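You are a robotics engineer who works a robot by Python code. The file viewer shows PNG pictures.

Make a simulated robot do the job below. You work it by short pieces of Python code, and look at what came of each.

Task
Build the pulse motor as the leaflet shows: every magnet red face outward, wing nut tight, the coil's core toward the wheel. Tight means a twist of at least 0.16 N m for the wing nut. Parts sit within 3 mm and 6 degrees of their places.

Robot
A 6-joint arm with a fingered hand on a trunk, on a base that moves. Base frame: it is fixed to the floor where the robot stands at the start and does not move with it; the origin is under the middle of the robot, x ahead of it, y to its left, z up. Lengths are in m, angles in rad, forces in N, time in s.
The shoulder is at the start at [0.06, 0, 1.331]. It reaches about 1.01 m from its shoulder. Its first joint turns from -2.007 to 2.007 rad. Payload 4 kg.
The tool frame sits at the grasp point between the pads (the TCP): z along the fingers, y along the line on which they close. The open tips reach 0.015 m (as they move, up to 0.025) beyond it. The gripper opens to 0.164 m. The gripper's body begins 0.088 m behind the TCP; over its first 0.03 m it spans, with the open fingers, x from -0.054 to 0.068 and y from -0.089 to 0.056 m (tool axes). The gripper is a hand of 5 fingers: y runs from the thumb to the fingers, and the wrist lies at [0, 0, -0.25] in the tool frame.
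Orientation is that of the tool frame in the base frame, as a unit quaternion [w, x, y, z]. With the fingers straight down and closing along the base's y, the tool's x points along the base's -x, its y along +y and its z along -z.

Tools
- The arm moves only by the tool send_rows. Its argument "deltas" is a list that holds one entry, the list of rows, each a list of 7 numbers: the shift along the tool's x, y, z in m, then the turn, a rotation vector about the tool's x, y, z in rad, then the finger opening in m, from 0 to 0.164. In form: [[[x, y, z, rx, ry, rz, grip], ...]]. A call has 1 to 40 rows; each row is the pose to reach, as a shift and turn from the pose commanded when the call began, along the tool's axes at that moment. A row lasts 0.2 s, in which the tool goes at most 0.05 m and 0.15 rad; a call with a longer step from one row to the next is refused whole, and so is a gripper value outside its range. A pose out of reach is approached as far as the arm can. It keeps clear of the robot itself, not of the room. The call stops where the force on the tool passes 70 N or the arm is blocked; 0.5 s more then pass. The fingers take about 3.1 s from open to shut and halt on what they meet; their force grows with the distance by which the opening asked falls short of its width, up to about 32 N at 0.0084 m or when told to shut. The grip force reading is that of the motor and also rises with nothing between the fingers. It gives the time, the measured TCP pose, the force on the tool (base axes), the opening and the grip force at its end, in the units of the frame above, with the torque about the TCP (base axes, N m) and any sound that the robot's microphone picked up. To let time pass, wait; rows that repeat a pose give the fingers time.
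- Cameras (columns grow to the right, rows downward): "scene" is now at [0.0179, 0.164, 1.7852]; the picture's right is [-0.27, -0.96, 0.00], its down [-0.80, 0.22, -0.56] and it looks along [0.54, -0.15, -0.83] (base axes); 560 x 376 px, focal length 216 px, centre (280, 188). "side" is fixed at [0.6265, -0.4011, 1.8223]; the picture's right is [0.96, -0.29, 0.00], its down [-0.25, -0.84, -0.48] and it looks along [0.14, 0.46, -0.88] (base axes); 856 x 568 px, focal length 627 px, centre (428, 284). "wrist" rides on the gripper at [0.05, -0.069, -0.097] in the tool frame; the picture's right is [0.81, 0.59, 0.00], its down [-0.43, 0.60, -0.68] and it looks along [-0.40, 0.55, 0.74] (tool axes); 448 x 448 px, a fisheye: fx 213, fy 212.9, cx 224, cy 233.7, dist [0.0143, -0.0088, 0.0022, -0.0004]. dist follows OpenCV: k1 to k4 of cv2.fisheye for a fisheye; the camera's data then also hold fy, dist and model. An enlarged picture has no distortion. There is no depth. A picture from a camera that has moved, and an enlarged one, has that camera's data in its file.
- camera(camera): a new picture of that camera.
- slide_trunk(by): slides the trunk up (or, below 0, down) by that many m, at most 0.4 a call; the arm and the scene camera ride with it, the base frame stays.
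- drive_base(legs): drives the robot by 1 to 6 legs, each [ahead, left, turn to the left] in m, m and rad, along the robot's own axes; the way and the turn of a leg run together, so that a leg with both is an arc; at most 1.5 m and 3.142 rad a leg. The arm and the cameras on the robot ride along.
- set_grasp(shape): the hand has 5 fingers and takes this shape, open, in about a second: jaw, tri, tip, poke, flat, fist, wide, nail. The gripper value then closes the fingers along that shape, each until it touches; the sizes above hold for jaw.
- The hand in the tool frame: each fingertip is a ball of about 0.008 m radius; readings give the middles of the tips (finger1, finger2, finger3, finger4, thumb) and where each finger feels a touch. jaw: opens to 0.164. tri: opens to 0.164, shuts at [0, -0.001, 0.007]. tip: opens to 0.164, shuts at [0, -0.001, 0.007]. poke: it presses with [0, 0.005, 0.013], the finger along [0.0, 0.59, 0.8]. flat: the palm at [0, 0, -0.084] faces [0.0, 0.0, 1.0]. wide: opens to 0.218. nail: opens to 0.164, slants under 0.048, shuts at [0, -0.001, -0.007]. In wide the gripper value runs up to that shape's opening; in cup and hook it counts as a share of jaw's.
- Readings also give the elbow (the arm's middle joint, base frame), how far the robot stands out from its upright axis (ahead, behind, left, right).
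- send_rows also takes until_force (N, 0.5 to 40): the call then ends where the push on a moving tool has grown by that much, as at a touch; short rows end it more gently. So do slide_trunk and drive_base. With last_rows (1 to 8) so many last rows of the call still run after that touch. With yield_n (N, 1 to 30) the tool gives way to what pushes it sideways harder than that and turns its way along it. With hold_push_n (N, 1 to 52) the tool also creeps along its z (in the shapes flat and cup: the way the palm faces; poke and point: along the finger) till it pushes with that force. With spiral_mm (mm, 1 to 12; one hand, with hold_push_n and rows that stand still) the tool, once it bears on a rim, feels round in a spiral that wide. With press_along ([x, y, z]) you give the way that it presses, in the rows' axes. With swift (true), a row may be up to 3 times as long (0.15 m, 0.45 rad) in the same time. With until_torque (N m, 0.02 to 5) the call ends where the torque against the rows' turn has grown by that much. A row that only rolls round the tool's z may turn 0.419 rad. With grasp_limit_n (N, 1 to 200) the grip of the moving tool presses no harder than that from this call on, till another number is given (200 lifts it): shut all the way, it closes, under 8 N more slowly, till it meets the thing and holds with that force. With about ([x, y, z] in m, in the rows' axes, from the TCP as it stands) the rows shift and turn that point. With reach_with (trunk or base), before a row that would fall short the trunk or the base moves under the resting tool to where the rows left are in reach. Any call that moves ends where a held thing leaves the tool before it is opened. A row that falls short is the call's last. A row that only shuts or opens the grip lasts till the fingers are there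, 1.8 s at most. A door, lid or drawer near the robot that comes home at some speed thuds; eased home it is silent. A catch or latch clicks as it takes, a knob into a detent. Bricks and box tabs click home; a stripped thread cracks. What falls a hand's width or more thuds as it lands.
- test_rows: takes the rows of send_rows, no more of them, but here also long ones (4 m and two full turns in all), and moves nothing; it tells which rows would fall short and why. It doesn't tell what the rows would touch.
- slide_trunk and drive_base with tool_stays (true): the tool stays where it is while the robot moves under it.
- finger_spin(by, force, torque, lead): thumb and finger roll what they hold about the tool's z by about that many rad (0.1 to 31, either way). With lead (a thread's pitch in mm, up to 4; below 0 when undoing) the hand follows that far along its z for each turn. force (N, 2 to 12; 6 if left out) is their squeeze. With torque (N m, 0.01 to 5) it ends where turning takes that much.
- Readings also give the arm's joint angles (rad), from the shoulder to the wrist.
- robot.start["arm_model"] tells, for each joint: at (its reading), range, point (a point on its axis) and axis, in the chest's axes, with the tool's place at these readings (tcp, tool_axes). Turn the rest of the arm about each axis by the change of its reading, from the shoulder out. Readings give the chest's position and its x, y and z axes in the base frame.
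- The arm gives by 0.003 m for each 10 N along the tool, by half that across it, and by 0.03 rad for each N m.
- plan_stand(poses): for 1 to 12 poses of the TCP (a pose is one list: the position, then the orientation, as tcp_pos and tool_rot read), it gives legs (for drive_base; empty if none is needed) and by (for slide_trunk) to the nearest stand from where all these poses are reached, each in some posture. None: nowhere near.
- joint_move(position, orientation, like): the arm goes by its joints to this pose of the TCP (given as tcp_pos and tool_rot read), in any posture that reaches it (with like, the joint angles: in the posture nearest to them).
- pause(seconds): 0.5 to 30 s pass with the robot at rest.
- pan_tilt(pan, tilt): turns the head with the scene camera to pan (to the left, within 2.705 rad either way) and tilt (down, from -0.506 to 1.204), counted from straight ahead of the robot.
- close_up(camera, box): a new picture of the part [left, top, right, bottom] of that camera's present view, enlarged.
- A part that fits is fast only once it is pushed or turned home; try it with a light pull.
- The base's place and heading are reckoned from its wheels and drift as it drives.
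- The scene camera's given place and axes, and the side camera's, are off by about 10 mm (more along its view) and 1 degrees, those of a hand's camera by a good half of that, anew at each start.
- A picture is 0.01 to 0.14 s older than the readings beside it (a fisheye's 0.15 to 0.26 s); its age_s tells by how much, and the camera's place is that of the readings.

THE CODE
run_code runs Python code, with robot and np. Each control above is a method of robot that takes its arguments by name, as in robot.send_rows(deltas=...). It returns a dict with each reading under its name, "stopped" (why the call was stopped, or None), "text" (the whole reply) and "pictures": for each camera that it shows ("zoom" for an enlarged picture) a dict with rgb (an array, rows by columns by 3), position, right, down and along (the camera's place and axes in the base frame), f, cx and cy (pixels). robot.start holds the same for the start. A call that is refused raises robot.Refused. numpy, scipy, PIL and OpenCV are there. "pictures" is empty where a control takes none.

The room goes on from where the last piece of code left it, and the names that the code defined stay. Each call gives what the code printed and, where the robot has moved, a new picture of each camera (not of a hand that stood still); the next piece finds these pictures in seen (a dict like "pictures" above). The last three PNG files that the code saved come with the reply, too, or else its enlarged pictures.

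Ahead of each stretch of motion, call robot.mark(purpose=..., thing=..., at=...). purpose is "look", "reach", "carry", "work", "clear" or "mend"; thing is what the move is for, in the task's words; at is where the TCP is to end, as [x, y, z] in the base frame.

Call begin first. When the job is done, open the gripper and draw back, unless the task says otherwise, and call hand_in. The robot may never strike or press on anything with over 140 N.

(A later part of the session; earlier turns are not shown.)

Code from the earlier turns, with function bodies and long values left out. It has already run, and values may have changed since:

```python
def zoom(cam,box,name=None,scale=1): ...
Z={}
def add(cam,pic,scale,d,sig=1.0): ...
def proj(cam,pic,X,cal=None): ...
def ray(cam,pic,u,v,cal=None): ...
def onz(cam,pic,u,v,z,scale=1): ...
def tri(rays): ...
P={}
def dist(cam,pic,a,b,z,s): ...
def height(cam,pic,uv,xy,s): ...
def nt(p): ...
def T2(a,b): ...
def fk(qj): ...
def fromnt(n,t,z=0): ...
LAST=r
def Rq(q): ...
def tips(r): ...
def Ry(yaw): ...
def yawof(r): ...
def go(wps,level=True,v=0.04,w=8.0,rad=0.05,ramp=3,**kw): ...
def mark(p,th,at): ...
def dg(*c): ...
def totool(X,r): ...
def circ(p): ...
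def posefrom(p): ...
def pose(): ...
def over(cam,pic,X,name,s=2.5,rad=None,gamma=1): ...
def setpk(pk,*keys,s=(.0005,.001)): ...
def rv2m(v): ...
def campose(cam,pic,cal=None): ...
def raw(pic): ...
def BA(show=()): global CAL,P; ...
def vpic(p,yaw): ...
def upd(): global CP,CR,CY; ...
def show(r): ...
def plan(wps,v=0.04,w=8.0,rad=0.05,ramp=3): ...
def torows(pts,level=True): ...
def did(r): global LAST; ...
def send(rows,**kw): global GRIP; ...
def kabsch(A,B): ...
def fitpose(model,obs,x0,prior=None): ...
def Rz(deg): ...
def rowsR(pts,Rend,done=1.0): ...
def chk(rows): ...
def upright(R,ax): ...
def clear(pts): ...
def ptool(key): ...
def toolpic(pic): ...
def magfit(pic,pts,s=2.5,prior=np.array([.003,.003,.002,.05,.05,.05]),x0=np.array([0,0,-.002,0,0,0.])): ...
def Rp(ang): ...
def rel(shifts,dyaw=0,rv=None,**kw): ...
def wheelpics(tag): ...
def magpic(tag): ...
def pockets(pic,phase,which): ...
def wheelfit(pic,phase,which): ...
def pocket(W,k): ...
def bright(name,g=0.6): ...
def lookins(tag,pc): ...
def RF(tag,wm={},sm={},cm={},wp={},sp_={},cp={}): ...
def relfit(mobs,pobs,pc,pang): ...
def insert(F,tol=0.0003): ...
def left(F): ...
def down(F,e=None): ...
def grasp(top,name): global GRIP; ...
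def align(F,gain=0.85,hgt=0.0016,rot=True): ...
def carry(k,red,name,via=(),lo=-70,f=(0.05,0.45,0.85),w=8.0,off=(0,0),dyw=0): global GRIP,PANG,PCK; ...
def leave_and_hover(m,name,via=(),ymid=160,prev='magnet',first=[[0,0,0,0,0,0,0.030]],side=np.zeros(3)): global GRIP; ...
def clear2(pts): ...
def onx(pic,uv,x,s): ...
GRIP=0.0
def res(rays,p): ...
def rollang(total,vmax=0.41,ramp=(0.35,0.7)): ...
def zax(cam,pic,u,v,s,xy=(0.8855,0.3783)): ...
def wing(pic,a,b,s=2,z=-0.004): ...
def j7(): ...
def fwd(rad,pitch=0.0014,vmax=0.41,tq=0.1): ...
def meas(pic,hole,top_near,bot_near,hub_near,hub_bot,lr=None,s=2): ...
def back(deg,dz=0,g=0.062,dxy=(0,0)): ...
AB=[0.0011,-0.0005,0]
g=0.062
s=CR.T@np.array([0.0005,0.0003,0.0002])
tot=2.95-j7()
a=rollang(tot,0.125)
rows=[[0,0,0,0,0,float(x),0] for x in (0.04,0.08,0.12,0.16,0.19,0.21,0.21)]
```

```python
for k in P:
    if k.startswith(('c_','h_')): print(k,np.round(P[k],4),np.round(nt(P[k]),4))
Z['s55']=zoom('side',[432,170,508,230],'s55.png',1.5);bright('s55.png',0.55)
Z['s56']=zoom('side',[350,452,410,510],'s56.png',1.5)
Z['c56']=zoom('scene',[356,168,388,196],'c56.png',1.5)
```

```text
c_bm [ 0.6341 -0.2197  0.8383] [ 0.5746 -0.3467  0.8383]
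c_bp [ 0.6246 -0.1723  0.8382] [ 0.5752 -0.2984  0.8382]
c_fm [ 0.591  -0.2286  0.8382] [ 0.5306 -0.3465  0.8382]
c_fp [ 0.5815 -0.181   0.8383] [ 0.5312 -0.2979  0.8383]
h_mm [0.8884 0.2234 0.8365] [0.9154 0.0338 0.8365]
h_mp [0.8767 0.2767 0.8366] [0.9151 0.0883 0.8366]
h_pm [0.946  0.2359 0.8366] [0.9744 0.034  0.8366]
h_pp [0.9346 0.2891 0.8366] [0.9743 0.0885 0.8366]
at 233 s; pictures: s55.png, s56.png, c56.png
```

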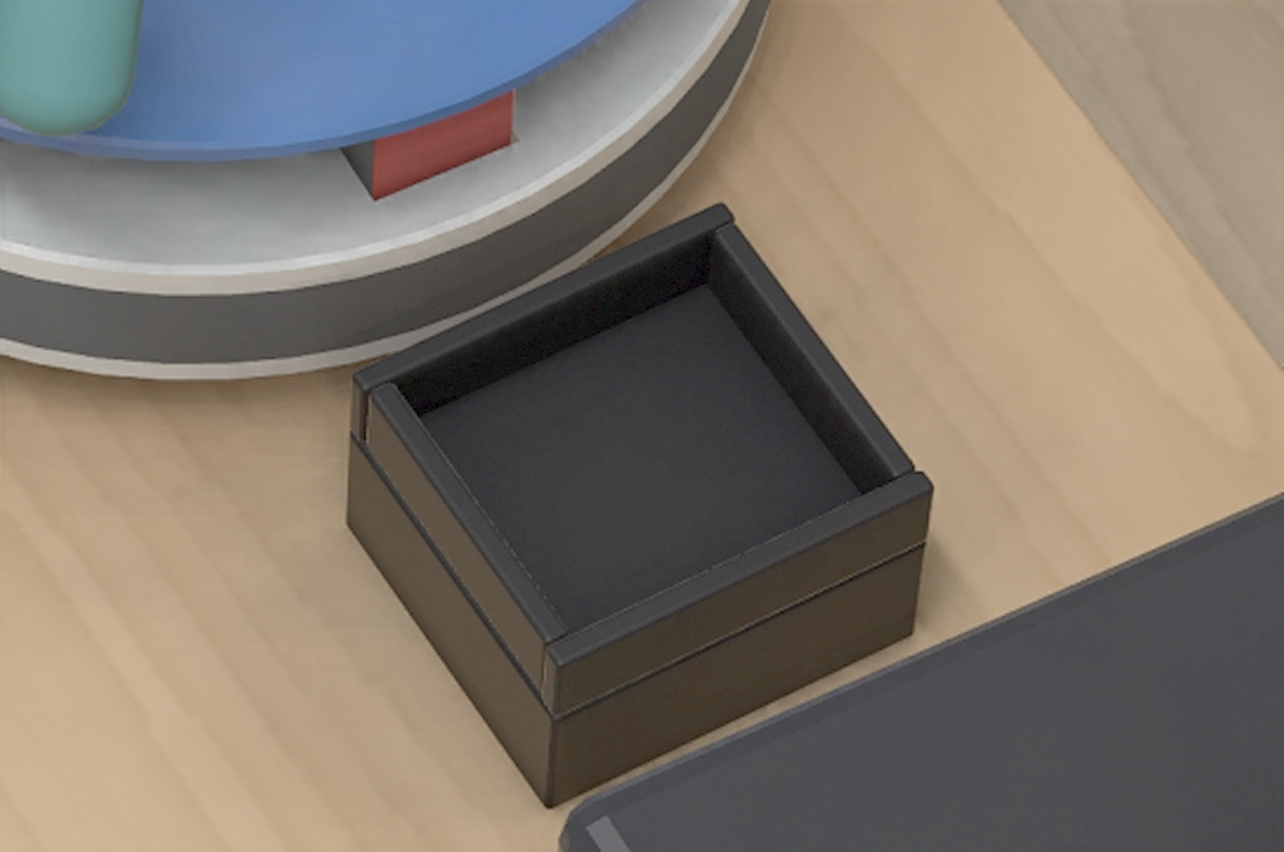

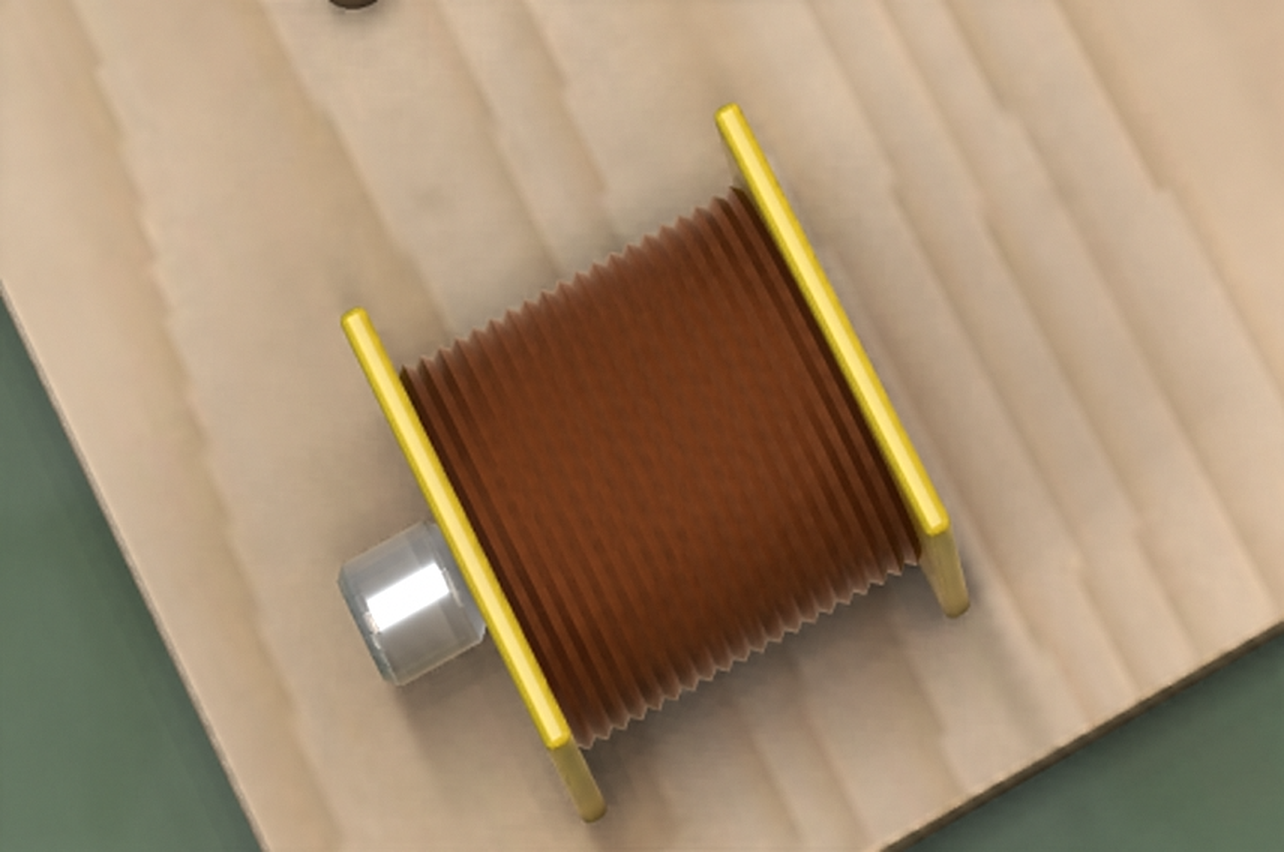

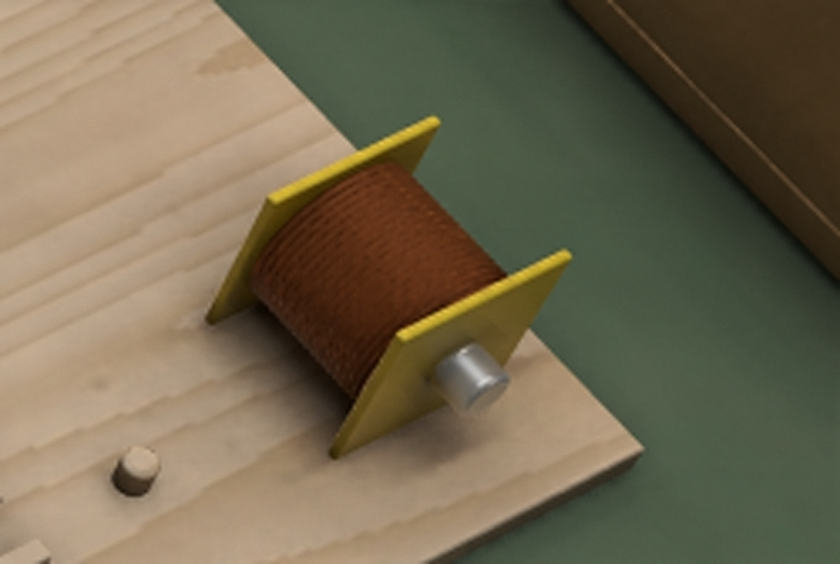

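```python
obs={'c_fp':((353,319),(404,335)),'c_fm':((556,739),(567,254)),'c_bp':((727,113),(273,199)),'c_bm':((936,523),(435,120))}
for k,(a,b) in obs.items():
    p=tri([ray('side',Z['s56'],a[0]/1.5,a[1]/1.5),ray('scene',Z['c56'],b[0]/1.5,b[1]/1.5)]);print(k,np.round(p,4),'was',np.round(P[k],4),' onz',np.round(onz('side',Z['s56'],*a,0.8385,1.5),4))
q={k:onz('side',Z['s56'],*obs[k][0],0.8385,1.5) for k in obs}
ax=(q['c_fp']+q['c_fm'])/2-(q['c_bp']+q['c_bm'])/2;wd=(q['c_fp']+q['c_bp'])/2-(q['c_fm']+q['c_bm'])/2
print('axis',np.degrees(np.arctan2(ax[1],ax[0])),np.linalg.norm(ax),'width dir',np.degrees(np.arctan2(wd[1],wd[0])),np.linalg.norm(wd))
u=ax/np.linalg.norm(ax);w=wd/np.linalg.norm(wd);cc=np.mean(list(q.values()),0);print(cc)
for nm,uv in dict(f_out=(445,530),f_in=(466,521),b_out=(843,313),b_in=(821,324),end_fp=(350,309),end_fm=(561,748),end_bp=(723,104),end_bm=(941,533)).items():
    p=onz('side',Z['s56'],*uv,0.838,1.5)-cc;print(nm,round(p@u*1000,1),round(p@w*1000,1))
# holder
for nm,uv,z in [('floor pp',(709,286),0.8245),('floor mp edge',(422,414),0.8245),('floor p edge',(860,494),0.8245),('top in pp',(716,229),0.8366),('top in mp',(396,385),0.8366),('top in mm',(564,635),0.8366),('top in pm',(896,477),0.8366),('o mp',(354,376),0.8366),('o pp',(725,204),0.8366),('o pm',(932,486),0.8366),('o mm',(559,664),0.8366)]:
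    print(nm,np.round(nt(onz('side',Z['s55'],*uv,z,1.5)),4))
SPc=np.array([0.8855,0.3783]);print('spindle nt',nt(np.r_[SPc,0]))
for uv in [(200,161),(200,150),(400,135),(550,76)]:
    for z in (0.864,0.867,0.87):
        p=onz('side',Z['s55'],*uv,z,1.5);print(uv,z,round(np.linalg.norm(p[:2]-SPc)*1000,1),end=' | ')
    print()
```

```text
c_fp [ 0.5812 -0.1817  0.8385] was [ 0.5815 -0.181   0.8383]  onz [ 0.5813 -0.1817  0.8385]
c_fm [ 0.5907 -0.2286  0.8382] was [ 0.591  -0.2286  0.8382]  onz [ 0.5907 -0.2287  0.8385]
c_bp [ 0.6243 -0.1727  0.8379] was [ 0.6246 -0.1723  0.8382]  onz [ 0.6244 -0.1728  0.8385]
c_bm [ 0.6339 -0.2197  0.8382] was [ 0.6341 -0.2197  0.8383]  onz [ 0.6339 -0.2197  0.8385]
axis -168.29029057650538 0.044032345896985986 width dir 101.41989324200308 0.047916486164323625
[ 0.6076 -0.2007  0.8385]
f_out 22.9 0.1
f_in 20.6 -0.1
b_out -23.3 -0.2
b_in -20.8 -0.1
end_fp 21.7 25.1
end_fm 22.1 -25.0
end_bp -22.2 25.2
end_bm -21.9 -24.9
floor pp [0.9707 0.0848 0.8245]
floor mp edge [0.9249 0.0855 0.8245]
floor p edge [0.9704 0.0444 0.8245]
top in pp [0.9712 0.0852 0.8366]
top in mp [0.9194 0.0841 0.8366]
top in mm [0.9183 0.0374 0.8366]
top in pm [0.9707 0.0375 0.8366]
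o mp [0.9152 0.0882 0.8366]
o pp [0.9745 0.0882 0.8366]
o pm [0.9742 0.0339 0.8366]
o mm [0.9153 0.0337 0.8366]
spindle nt [0.9448 0.1859 0.    ]
(200, 161) 0.864 84.2 | (200, 161) 0.867 86.6 | (200, 161) 0.87 88.9 | 
(200, 150) 0.864 82.4 | (200, 150) 0.867 84.7 | (200, 150) 0.87 87.0 | 
(400, 135) 0.864 84.6 | (400, 135) 0.867 86.8 | (400, 135) 0.87 88.9 | 
(550, 76) 0.864 85.0 | (550, 76) 0.867 86.9 | (550, 76) 0.87 88.7 |
at 233 s; pictures: none, as the robot has not moved
```

```python
Z['s57']=zoom('side',[330,430,570,568],'s57.png',1.5)
Z['c57']=zoom('scene',[345,125,445,205],'c57.png',1.5)
CC=cc.copy();CU=u.copy()
G=CC-CU*0.0033;G[2]=0.839
Rg=Ry(101.6)
pts=[G+Rg@np.array(l) for l in [(0.121,-0.039,0.002),(-0.121,-0.039,0.002),(0.1,-0.03,0.013),(-0.1,-0.03,0.013),(0,-0.042,0.007),(0.0247,0.034,0.007),(-0.0247,0.034,0.007)]]
over('side',Z['s57'],pts,'s57.png',1.5);over('scene',Z['c57'],pts,'c57.png',1.5)
print(np.round([nt(p) for p in pts],3))
```

```text
[[ 0.518 -0.201  0.837]
 [ 0.516 -0.443  0.837]
 [ 0.527 -0.222  0.826]
 [ 0.525 -0.422  0.826]
 [ 0.514 -0.322  0.832]
 [ 0.59  -0.298  0.832]
 [ 0.59  -0.348  0.832]]
at 233 s; pictures: s57.png, c57.png
```

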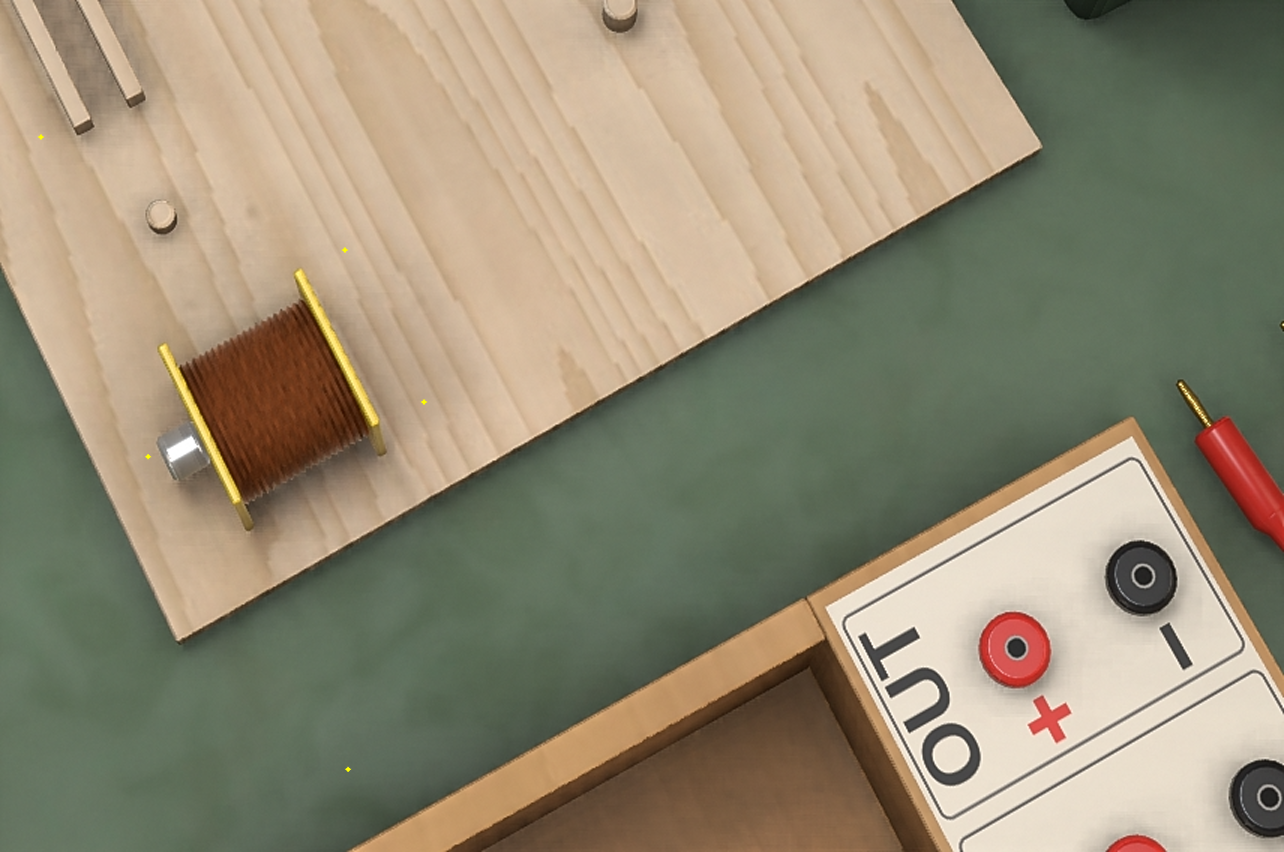

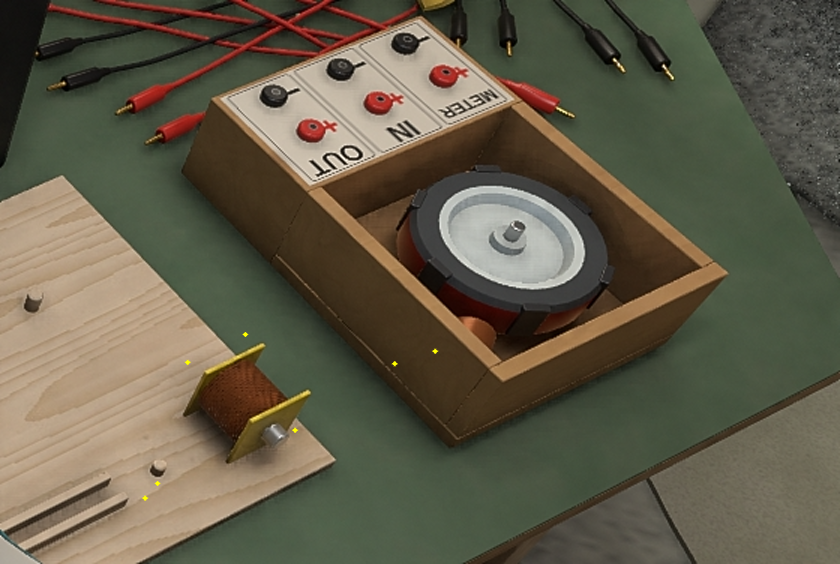

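```python
for a,b in [((1131,418),(213,98)),((806,598),(306,188))]:
    p=tri([ray('side',Z['s57'],a[0]/1.5,a[1]/1.5),ray('scene',Z['c57'],b[0]/1.5,b[1]/1.5)]);print(np.round(nt(p),4))
zb=p[2];print(np.round(nt(onz('side',Z['s57'],352,851,zb,1.5)),4),np.round(nt(onz('scene',Z['c57'],503,381,zb,1.5)),4))
print(CP,CY,GRIP)
```

```text
[ 0.7576 -0.4527  0.8601]
[ 0.6549 -0.4485  0.8612]
[ 0.5168 -0.4441  0.8612] [ 0.4692 -0.4404  0.8612]
[0.8853 0.3791 0.9036] 79.90791558237738 0
at 233 s; pictures: none, as the robot has not moved
```

```python
mark('clear','wing nut',CP)
did(robot.set_grasp(shape='jaw'));GRIP=0.164
print(LAST['text'][:700])
Z['w58']=zoom('wrist',[170,170,270,270],'w58.png',2)
H=G.copy();H[2]=0.866
up=CP+np.array([0,0,0.045])
for mid in [fromnt(0.725,-0.005,0.94),fromnt(0.74,0.0,0.95),fromnt(0.75,0.01,0.95)]:
    pts=plan([(up,CY,0.15),(mid,93,0.085),(H+np.array([0,0,0.03]),101.6,0.068),(H,101.6,0.068)],rad=[0.03,0.12,0.04])
    print(len(pts),clear(pts))
```

```text
t 233.7 stop None tcp [0.8855 0.3775 0.9044] yaw 79.39 tilt [-0.0107 -0.0034] F [-0.9, 0.0, 0.4] T [0.02, 0.0, -0.01] w 0.1542 gf 0.1
   fingertips: [[0.0853, -0.0282, 0.0061], [0.0491, 0.0669, 0.0097], [-0.0504, 0.0703, 0.0084], [-0.0867, -0.0281, 0.0063], [0.0001, -0.0843, 0.0097]] | joint angles: [-0.253, 1.178, 0.0, 0.852, 0.002, 1.121, 0.435]
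time: 233.7
tcp_pos: [0.887, 0.3767, 0.9052]
tool_rot: [-0.003, 0.77, 0.639, -0.006]
ft_force: [-0.9, 0.0, 0.4]
ft_torque: [0.02, 0.0, -0.01]
gripper_width: 0.1542
finger_force: 0.1
shape: jaw
fingertips: [[0.0853, -0.0282, 0.0061], [0.0491, 0.0669, 0.0097], [-0.0504, 0.0703, 0.0084], [-0.0867, -0.0281, 0.0063], [0.0001, -0.0843, 0.0097]]
joint angles: [-0.253, 1.178, 0.0, 0.852, 0.002, 1.121, 0.435]
elbow: [0.5168, 0.2782, 1.2985]
trunk travel left (down, up): [-0.729, 0.261]
robot x, y, heading: [0.1294, 0.1948, -0.003]
stands out: [0.846, 0.337, 0.309, 0.309]
chest position: [0.1303, 0.1989, 1.2013]
chest axes: [[1.0, -0.0026, -0.0024], [0.0025, 1.0, -0.0016], [0.0024, 0.0016, 1.0]]
head 
21 [0.051 0.038]
21 [0.058 0.031]
21 [0.06 0.03]
at 234 s; pictures: scene, wrist, side, w58.png
```

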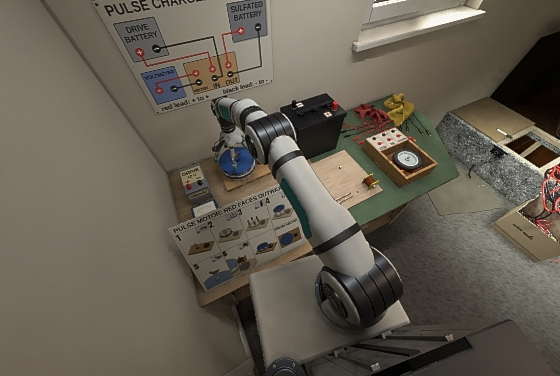

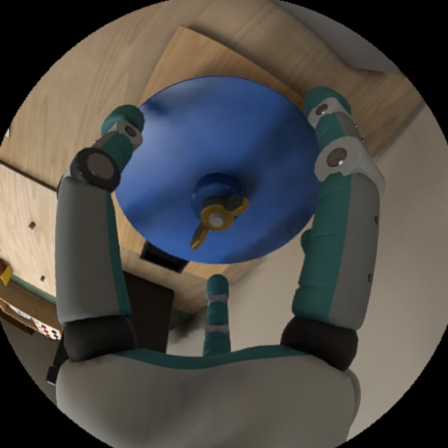

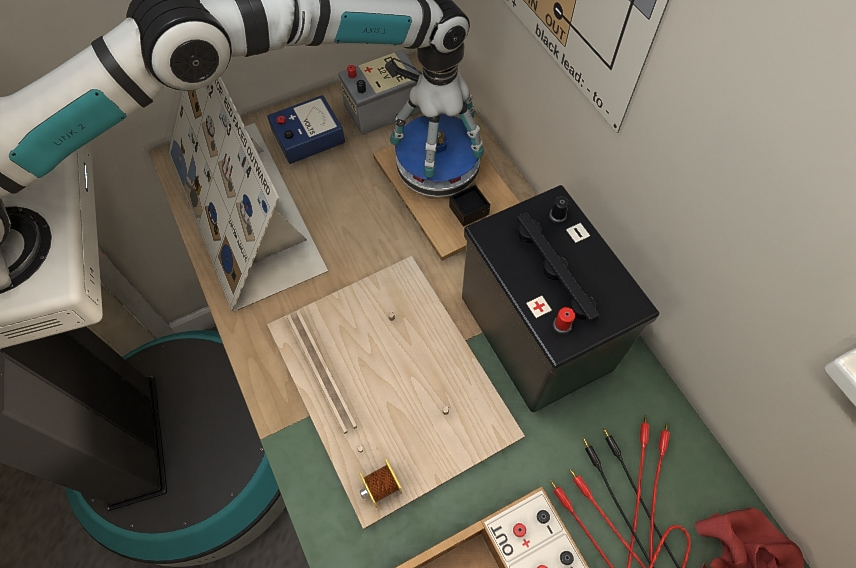

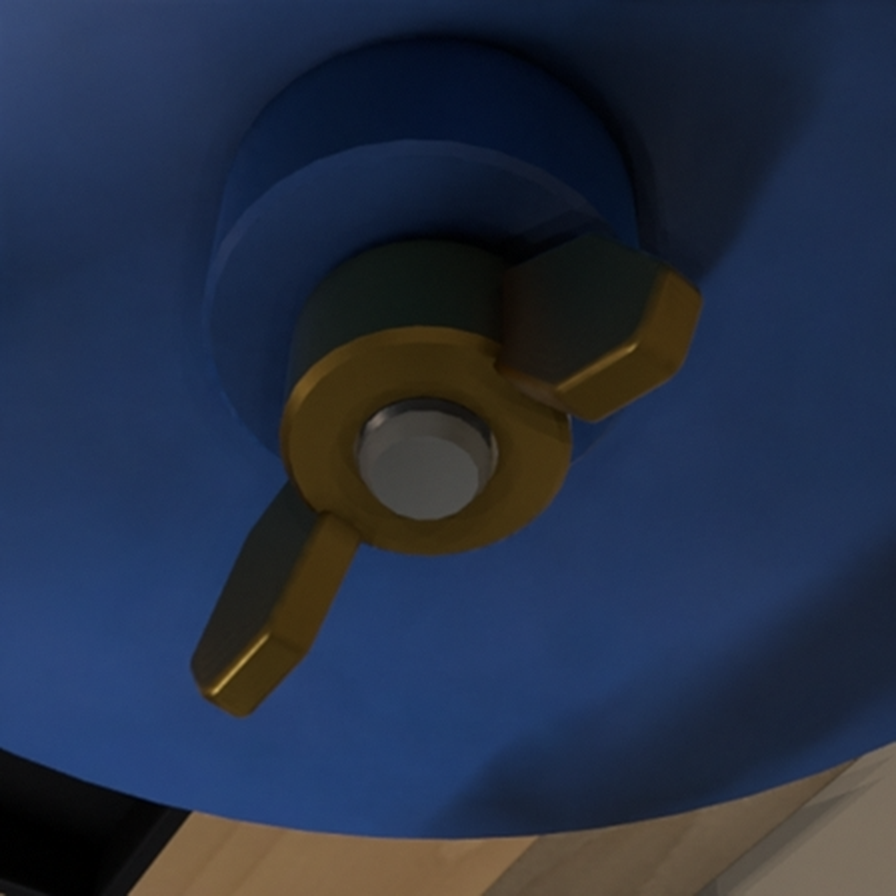

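```python
pts=plan([(up,CY,0.15),(fromnt(0.715,-0.002,0.945),93,0.085),(H+np.array([0,0,0.03]),101.6,0.068),(H,101.6,0.068)],rad=[0.03,0.12,0.04])
print(clear(pts));print(np.round(pts[:6],3))
rows=chk(torows(pts))
mark('reach','coil',H)
send(rows+[rows[-1]])
print('target',H)
Z['w59']=zoom('wrist',[140,130,310,300],'w59.png',2.5)
Z['s59']=zoom('side',[345,445,415,515],'s59.png',1.5)
Z['c59']=zoom('scene',[350,160,394,200],'c59.png',1.5)
```

```text
[0.043 0.046]
[[ 0.885  0.377  0.915 79.392  0.161]
 [ 0.885  0.376  0.936 79.457  0.154]
 [ 0.868  0.356  0.949 80.641  0.144]
 [ 0.844  0.327  0.948 82.395  0.136]
 [ 0.821  0.297  0.948 84.15   0.127]
 [ 0.797  0.267  0.947 85.904  0.119]]
t 239.0 stop None tcp [ 0.6122 -0.1985  0.862 ] yaw 101.73 tilt [0.0024 0.0053] F [-0.1, -0.6, 0.1] T [-0.02, 0.03, -0.01] w 0.066 gf 0.1
   fingertips: [[0.0396, -0.0128, 0.0074], [0.0251, 0.0338, 0.0068], [-0.0247, 0.0346, 0.0076], [-0.04, -0.0131, 0.0069], [-0.0001, -0.041, 0.0074]] | joint angles: [0.752, 0.862, 0.0, 1.59, 0.009, 0.689, -0.965]
target [ 0.6108 -0.2001  0.866 ]
at 239 s; pictures: scene, wrist, side, w59.png, s59.png, c59.png
```

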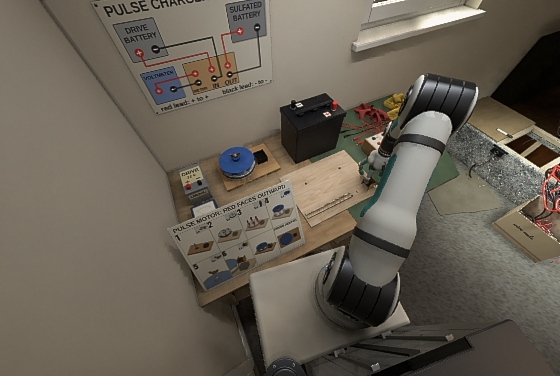

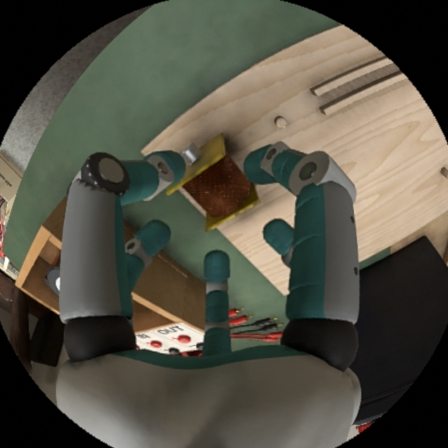

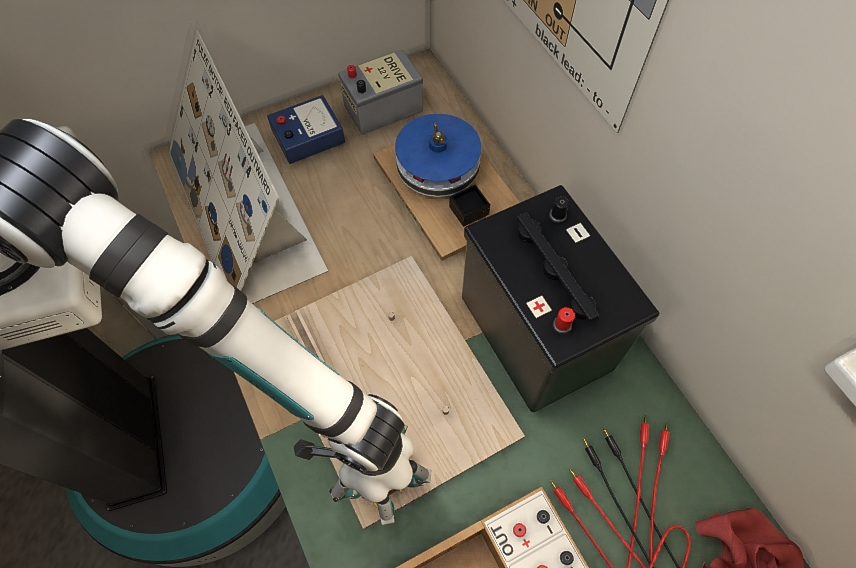

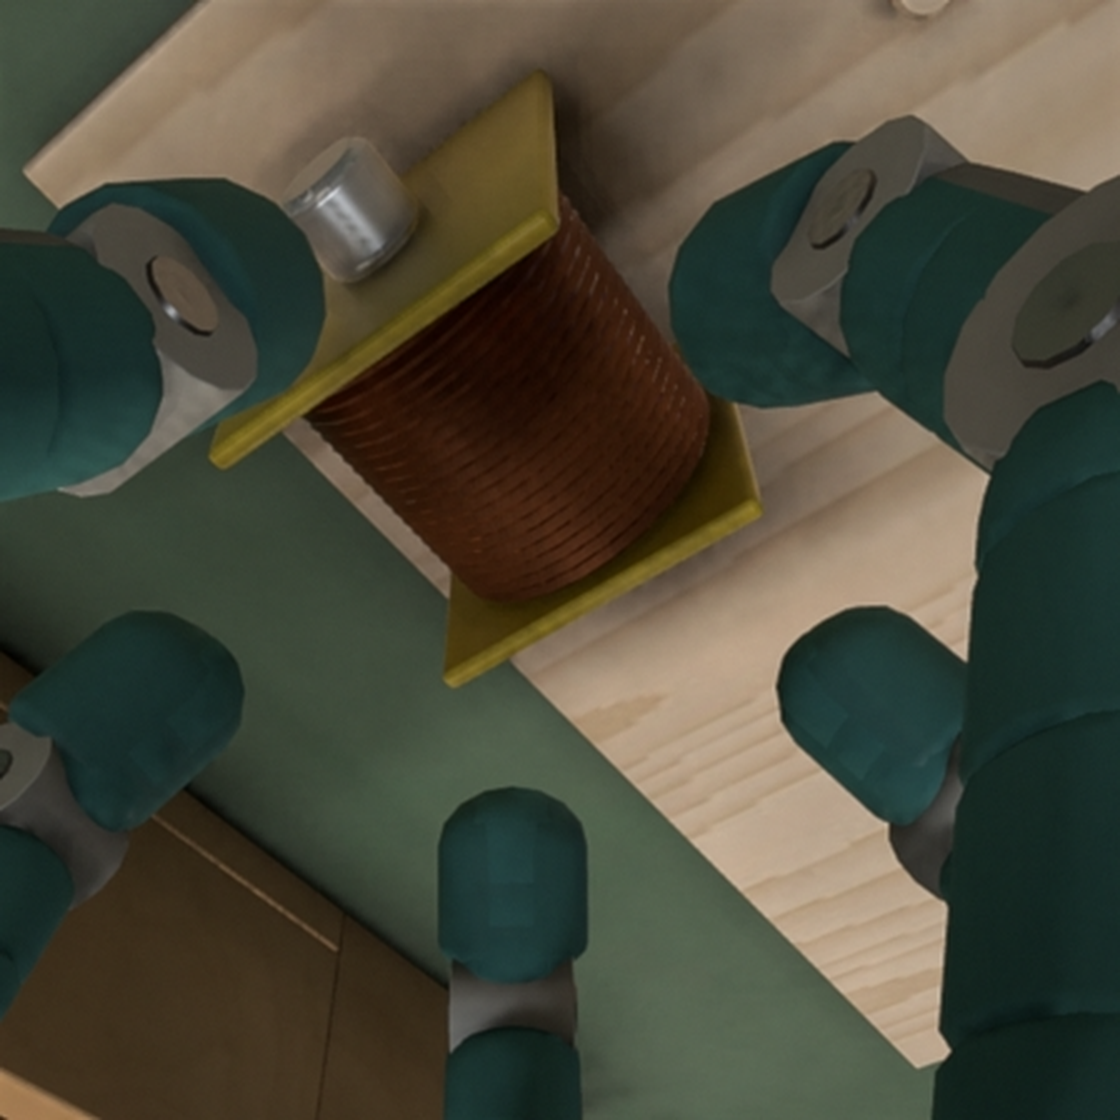

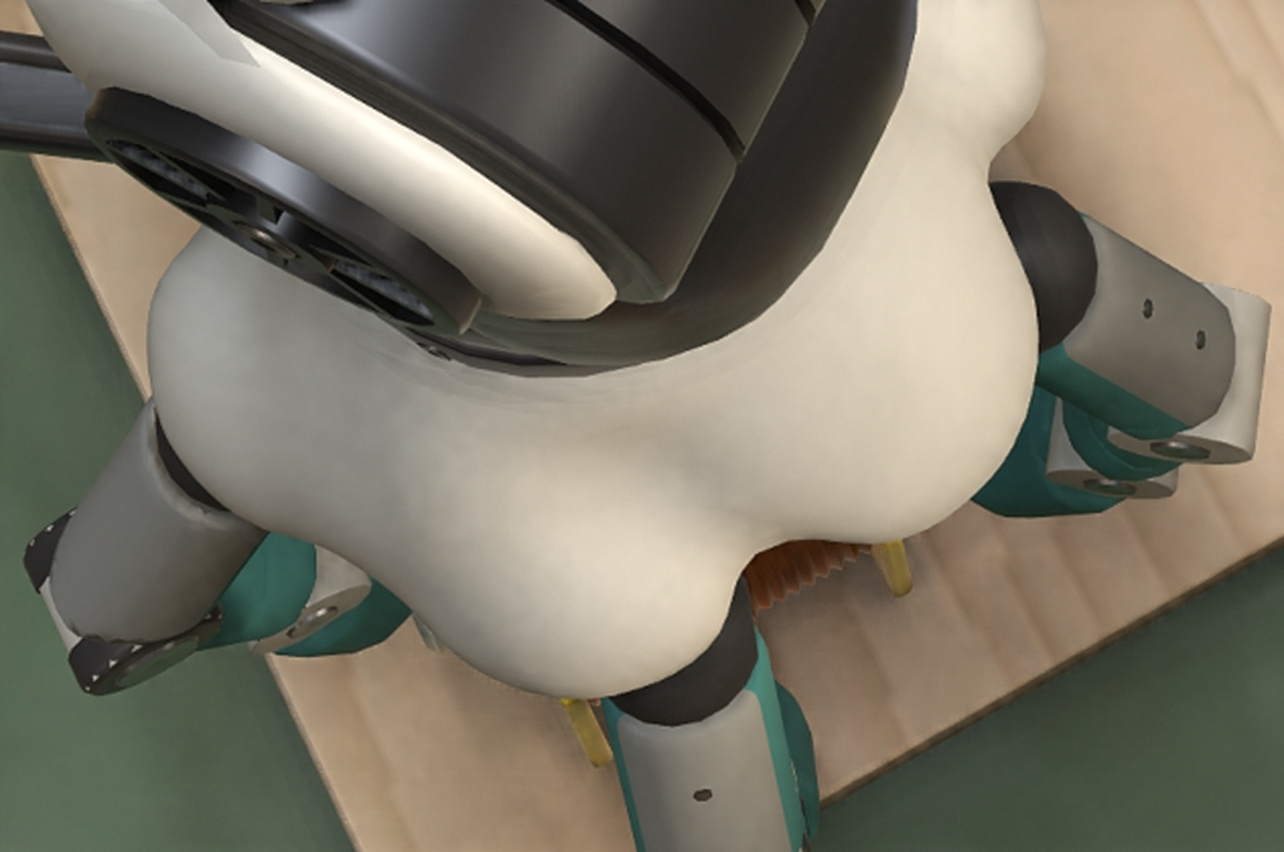

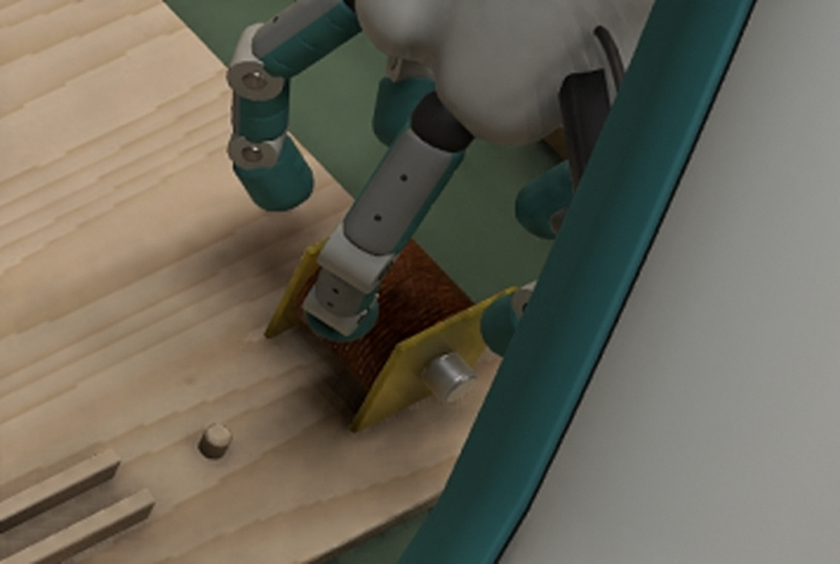

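```python
CM={'fp':np.array([0.024,-0.022,0.0003]),'fm':np.array([-0.024,-0.022,0.0003]),'bp':np.array([0.024,0.022,0.0003]),'bm':np.array([-0.024,0.022,0.0003]),'fpb':np.array([0.0245,-0.0224,0.0493]),'fmb':np.array([-0.0245,-0.0224,0.0493]),'bpb':np.array([0.0245,0.0222,0.0493]),'bmb':np.array([-0.0245,0.0222,0.0493])}
tp=toolpic(Z['w59'])
ob=[('wrist',tp,2.5,n,uv,1.0) for n,uv in dict(fp=(547,222),fm=(221,457),bp=(752,510),bm=(455,677),fpb=(540,76)).items()]
x=fitpose(CM,ob,np.array([0,-0.003,0.024,0,0,0.]))
print(np.round(x[:3]*1000,2),np.round(np.degrees(x[3:]),2))
print('expected from poses',np.round(CR.T@(CC-CP)*1000,2),np.round(CR.T@(CC-np.array(LAST['tcp_pos']))*1000,2))
x2=fitpose(CM,ob,np.array([0,-0.003,0.024,0,0,0.]),prior=np.array([1,1,1,0.005,0.005,1]))
print(np.round(x2[:3]*1000,2),np.round(np.degrees(x2[3:]),2))
```

```text
fit [ 0.0001 -0.0035  0.0257 -0.0005 -0.0138  0.0048] sd [0.25 0.27 0.59 7.66 7.86 5.84] res [-0.1  0.3  0.3  0.5  0.2 -1.2 -1.1  0.5  0.6 -0.1]
[ 0.12 -3.47 25.65] [-0.03 -0.79  0.27]
expected from poses [-1.32 -5.1  23.48] [ 0.34 -5.85 24.18]
fit [ 0.     -0.0035  0.0257 -0.0006 -0.004   0.0015] sd [0.24 0.27 0.59 4.18 4.2  4.94] res [-0.7  0.8  0.3  0.5  0.1 -1.  -1.   0.2  1.3 -0.6  0.  -0.   0.  -0.1 -0.8  0. ]
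[ 0.03 -3.45 25.67] [-0.03 -0.23  0.08]
at 239 s; pictures: none, as the robot has not moved
```

```python
d=CR@np.array([0,-0.0004,0.0243])
mark('reach','coil',CP+d)
sh=[list(d*f)+[g] for f,g in zip((0.2,0.42,0.64,0.84,0.96,1,1),(0.068,0.068,0.068,0.067,0.065,0.064,0.064))]
rel(sh,until_force=3)
Z['w60']=zoom('wrist',[140,130,310,300],'w60.png',2.5)
Z['c60']=zoom('scene',[350,160,394,200],'c60.png',1.5)
```

```text
t 241.0 stop None tcp [ 0.6124 -0.1987  0.8381] yaw 101.63 tilt [0.0024 0.006 ] F [0.3, -0.2, -0.9] T [0.01, 0.01, -0.01] w 0.0627 gf 0.1
   fingertips: [[0.038, -0.013, 0.0071], [0.0242, 0.0336, 0.007], [-0.0238, 0.0332, 0.0066], [-0.0386, -0.0125, 0.007], [0.0004, -0.0394, 0.007]] | joint angles: [0.752, 0.909, 0.0, 1.576, 0.009, 0.656, -0.965]
   moved mm [  0.13  -0.17 -23.93]
at 241 s; pictures: scene, wrist, side, w60.png, c60.png
```

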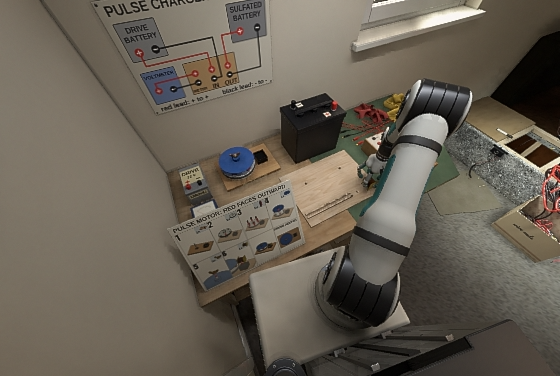

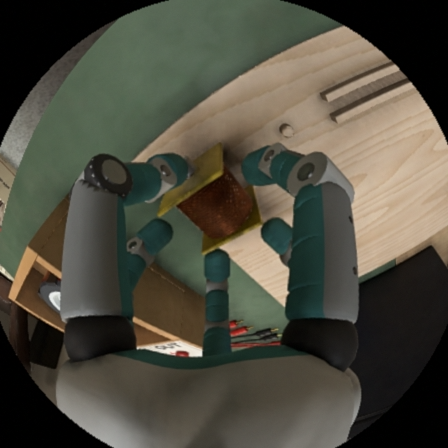

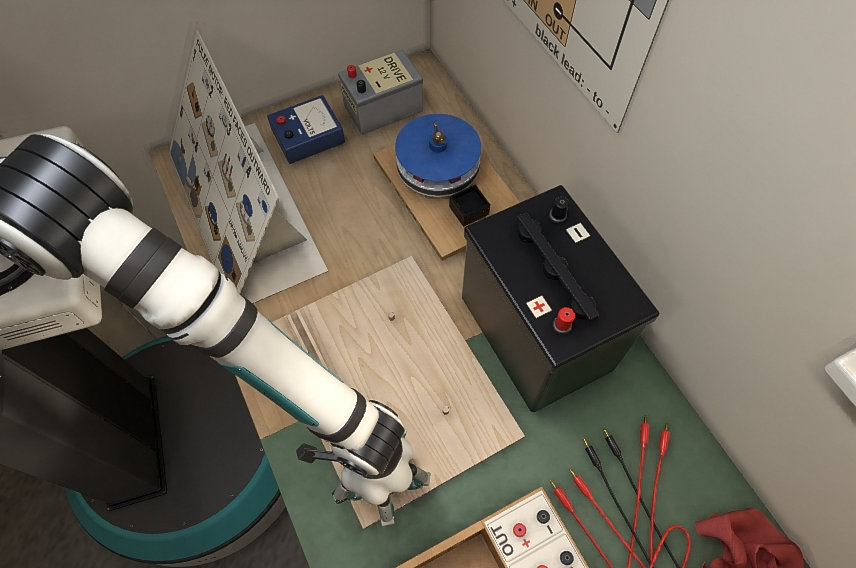

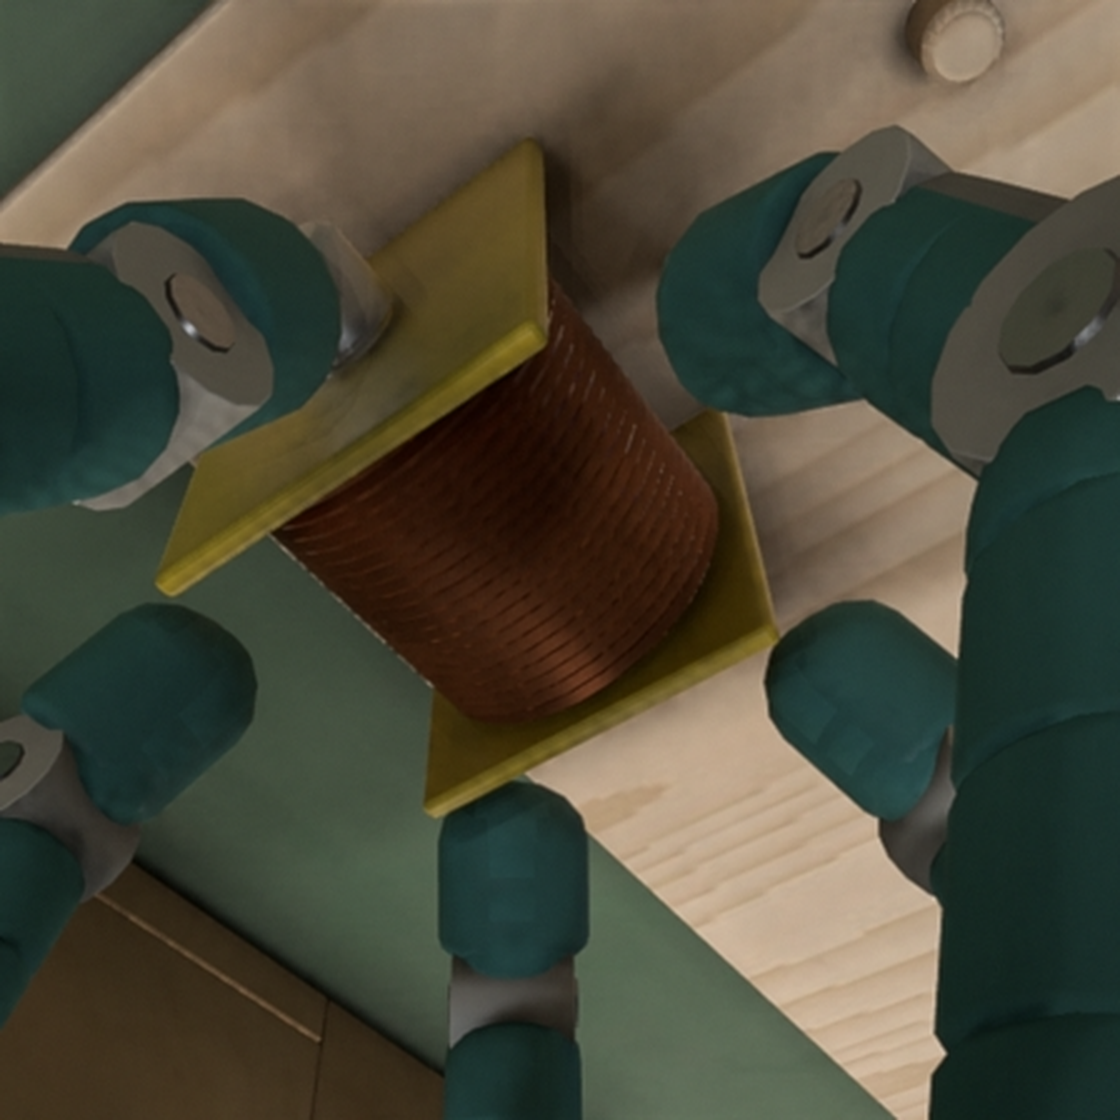

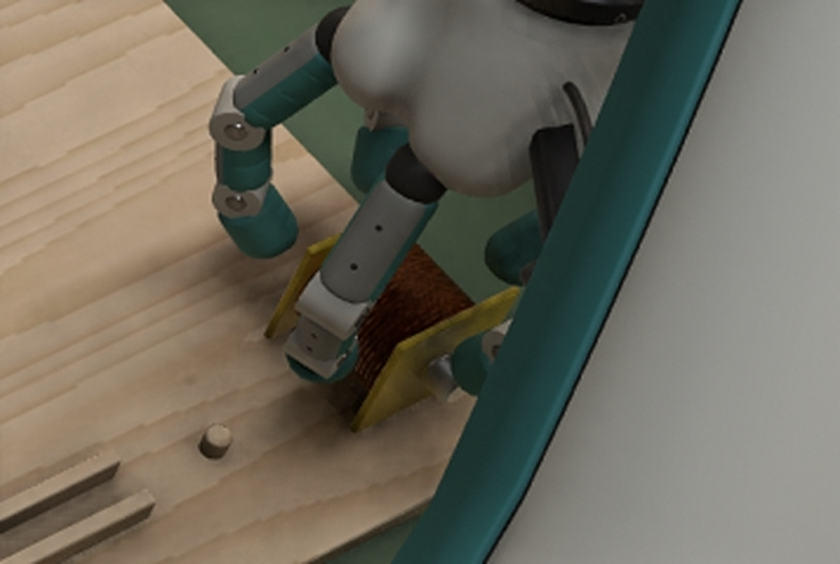

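```python
tp=toolpic(Z['w60'])
ob=[('wrist',tp,2.5,n,uv,1.0) for n,uv in dict(fp=(534,334),fm=(169,584),bp=(768,634),bm=(436,805),fpb=(531,144)).items()]
x=fitpose(CM,ob,np.array([0,-0.003,0.0,0,0,0.]),prior=np.array([1,1,1,0.007,0.007,1]))
print(np.round(x[:3]*1000,2),np.round(np.degrees(x[3:]),2))
tips=np.array(LAST['fingertips'])
over('wrist',tp,tips,'o.png',2.5,rad=0.008)
```

```text
fit [-0.0015 -0.0035  0.0024 -0.0004 -0.0056 -0.0004] sd [0.22 0.24 0.44 4.82 4.86 4.76] res [-0.6  0.5  0.6  0.  -0.1 -0.5 -0.6  0.6  0.7 -0.7 -0.  -0.   0.  -0.1 -0.8 -0. ]
[-1.5  -3.46  2.37] [-0.02 -0.32 -0.02]
at 241 s; pictures: o.png
```

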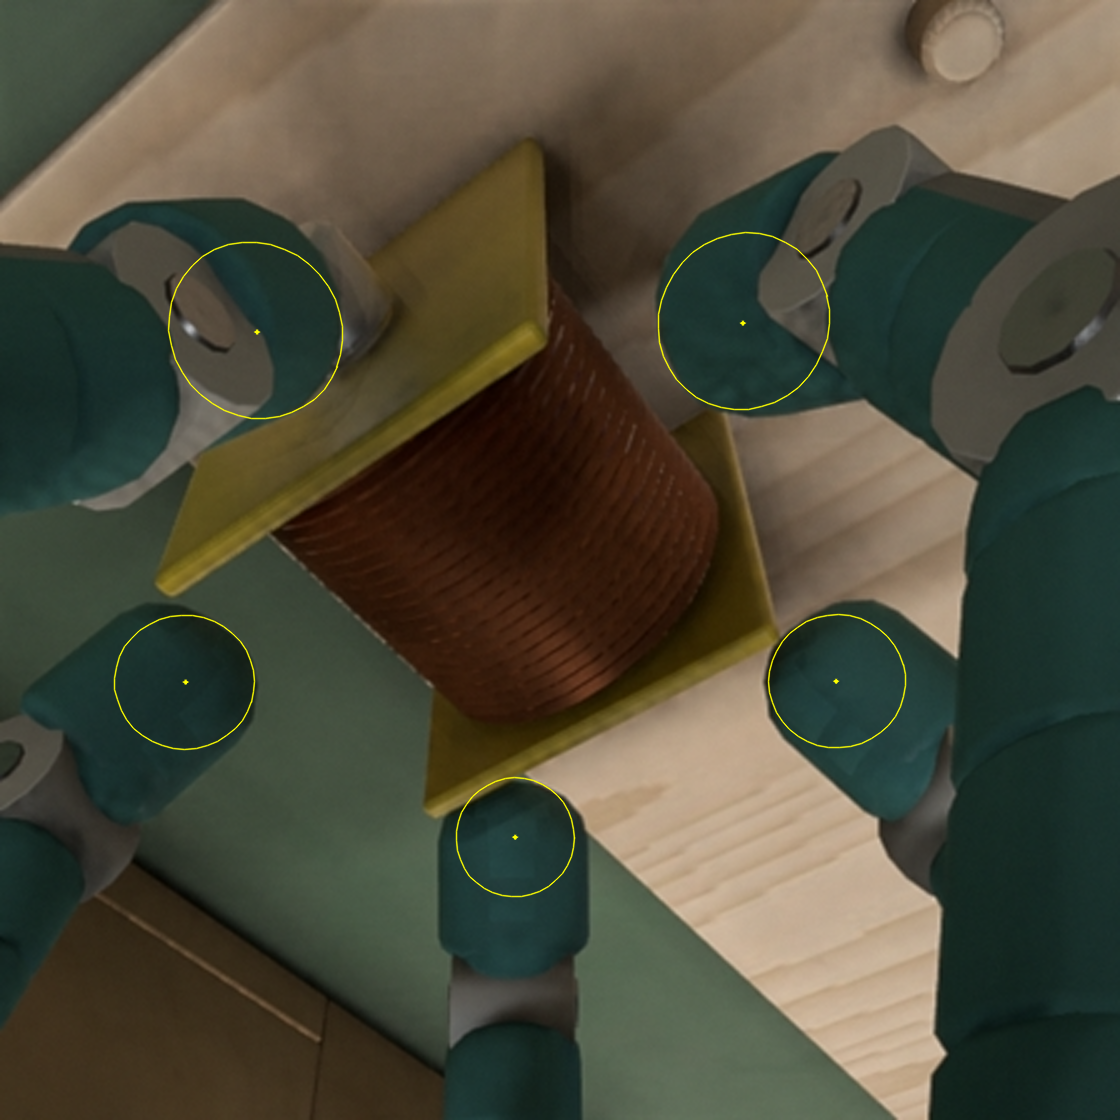

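```python
d=CR@np.array([-0.0013,0,0.0013])
mark('reach','coil',CP+d)
rel([list(d*0.7)+[0.061],list(d)+[0.057],list(d)+[0.046],list(d)+[0.046],list(d)+[0.046],list(d)+[0.046]],grasp_limit_n=15)
Z['w61']=zoom('wrist',[140,130,310,300],'w61.png',2.5)
```

```text
t 242.7 stop None tcp [ 0.6121 -0.2013  0.8385] yaw 101.70 tilt [-0.0005  0.007 ] F [0.5, 0.8, 3.4] T [0.03, 0.1, 0.0] w 0.0517 gf 15.1
   mean force: [0.25, 0.39, 1.53] | fingertips: [[0.0209, -0.0057, 0.0021], [0.015, 0.0239, 0.0035], [-0.0156, 0.0232, 0.003], [-0.0191, -0.0054, 0.0002], [0.0008, -0.0339, 0.0062]] | touch: [[0.0166, -0.0094, 0.0095], [0.0151, 0.0175, 0.0041], [-0.0153, 0.0179, 0.0042], [-0.0141, -0.0086, 0.0094], [0.0001, -0.0297, 0.0056]] | joint angles: [0.754, 0.918, 0.0, 1.562, 0.007, 0.667, -0.965]
   moved mm [-0.23 -2.61  0.45]
at 243 s; pictures: scene, wrist, side, w61.png
```

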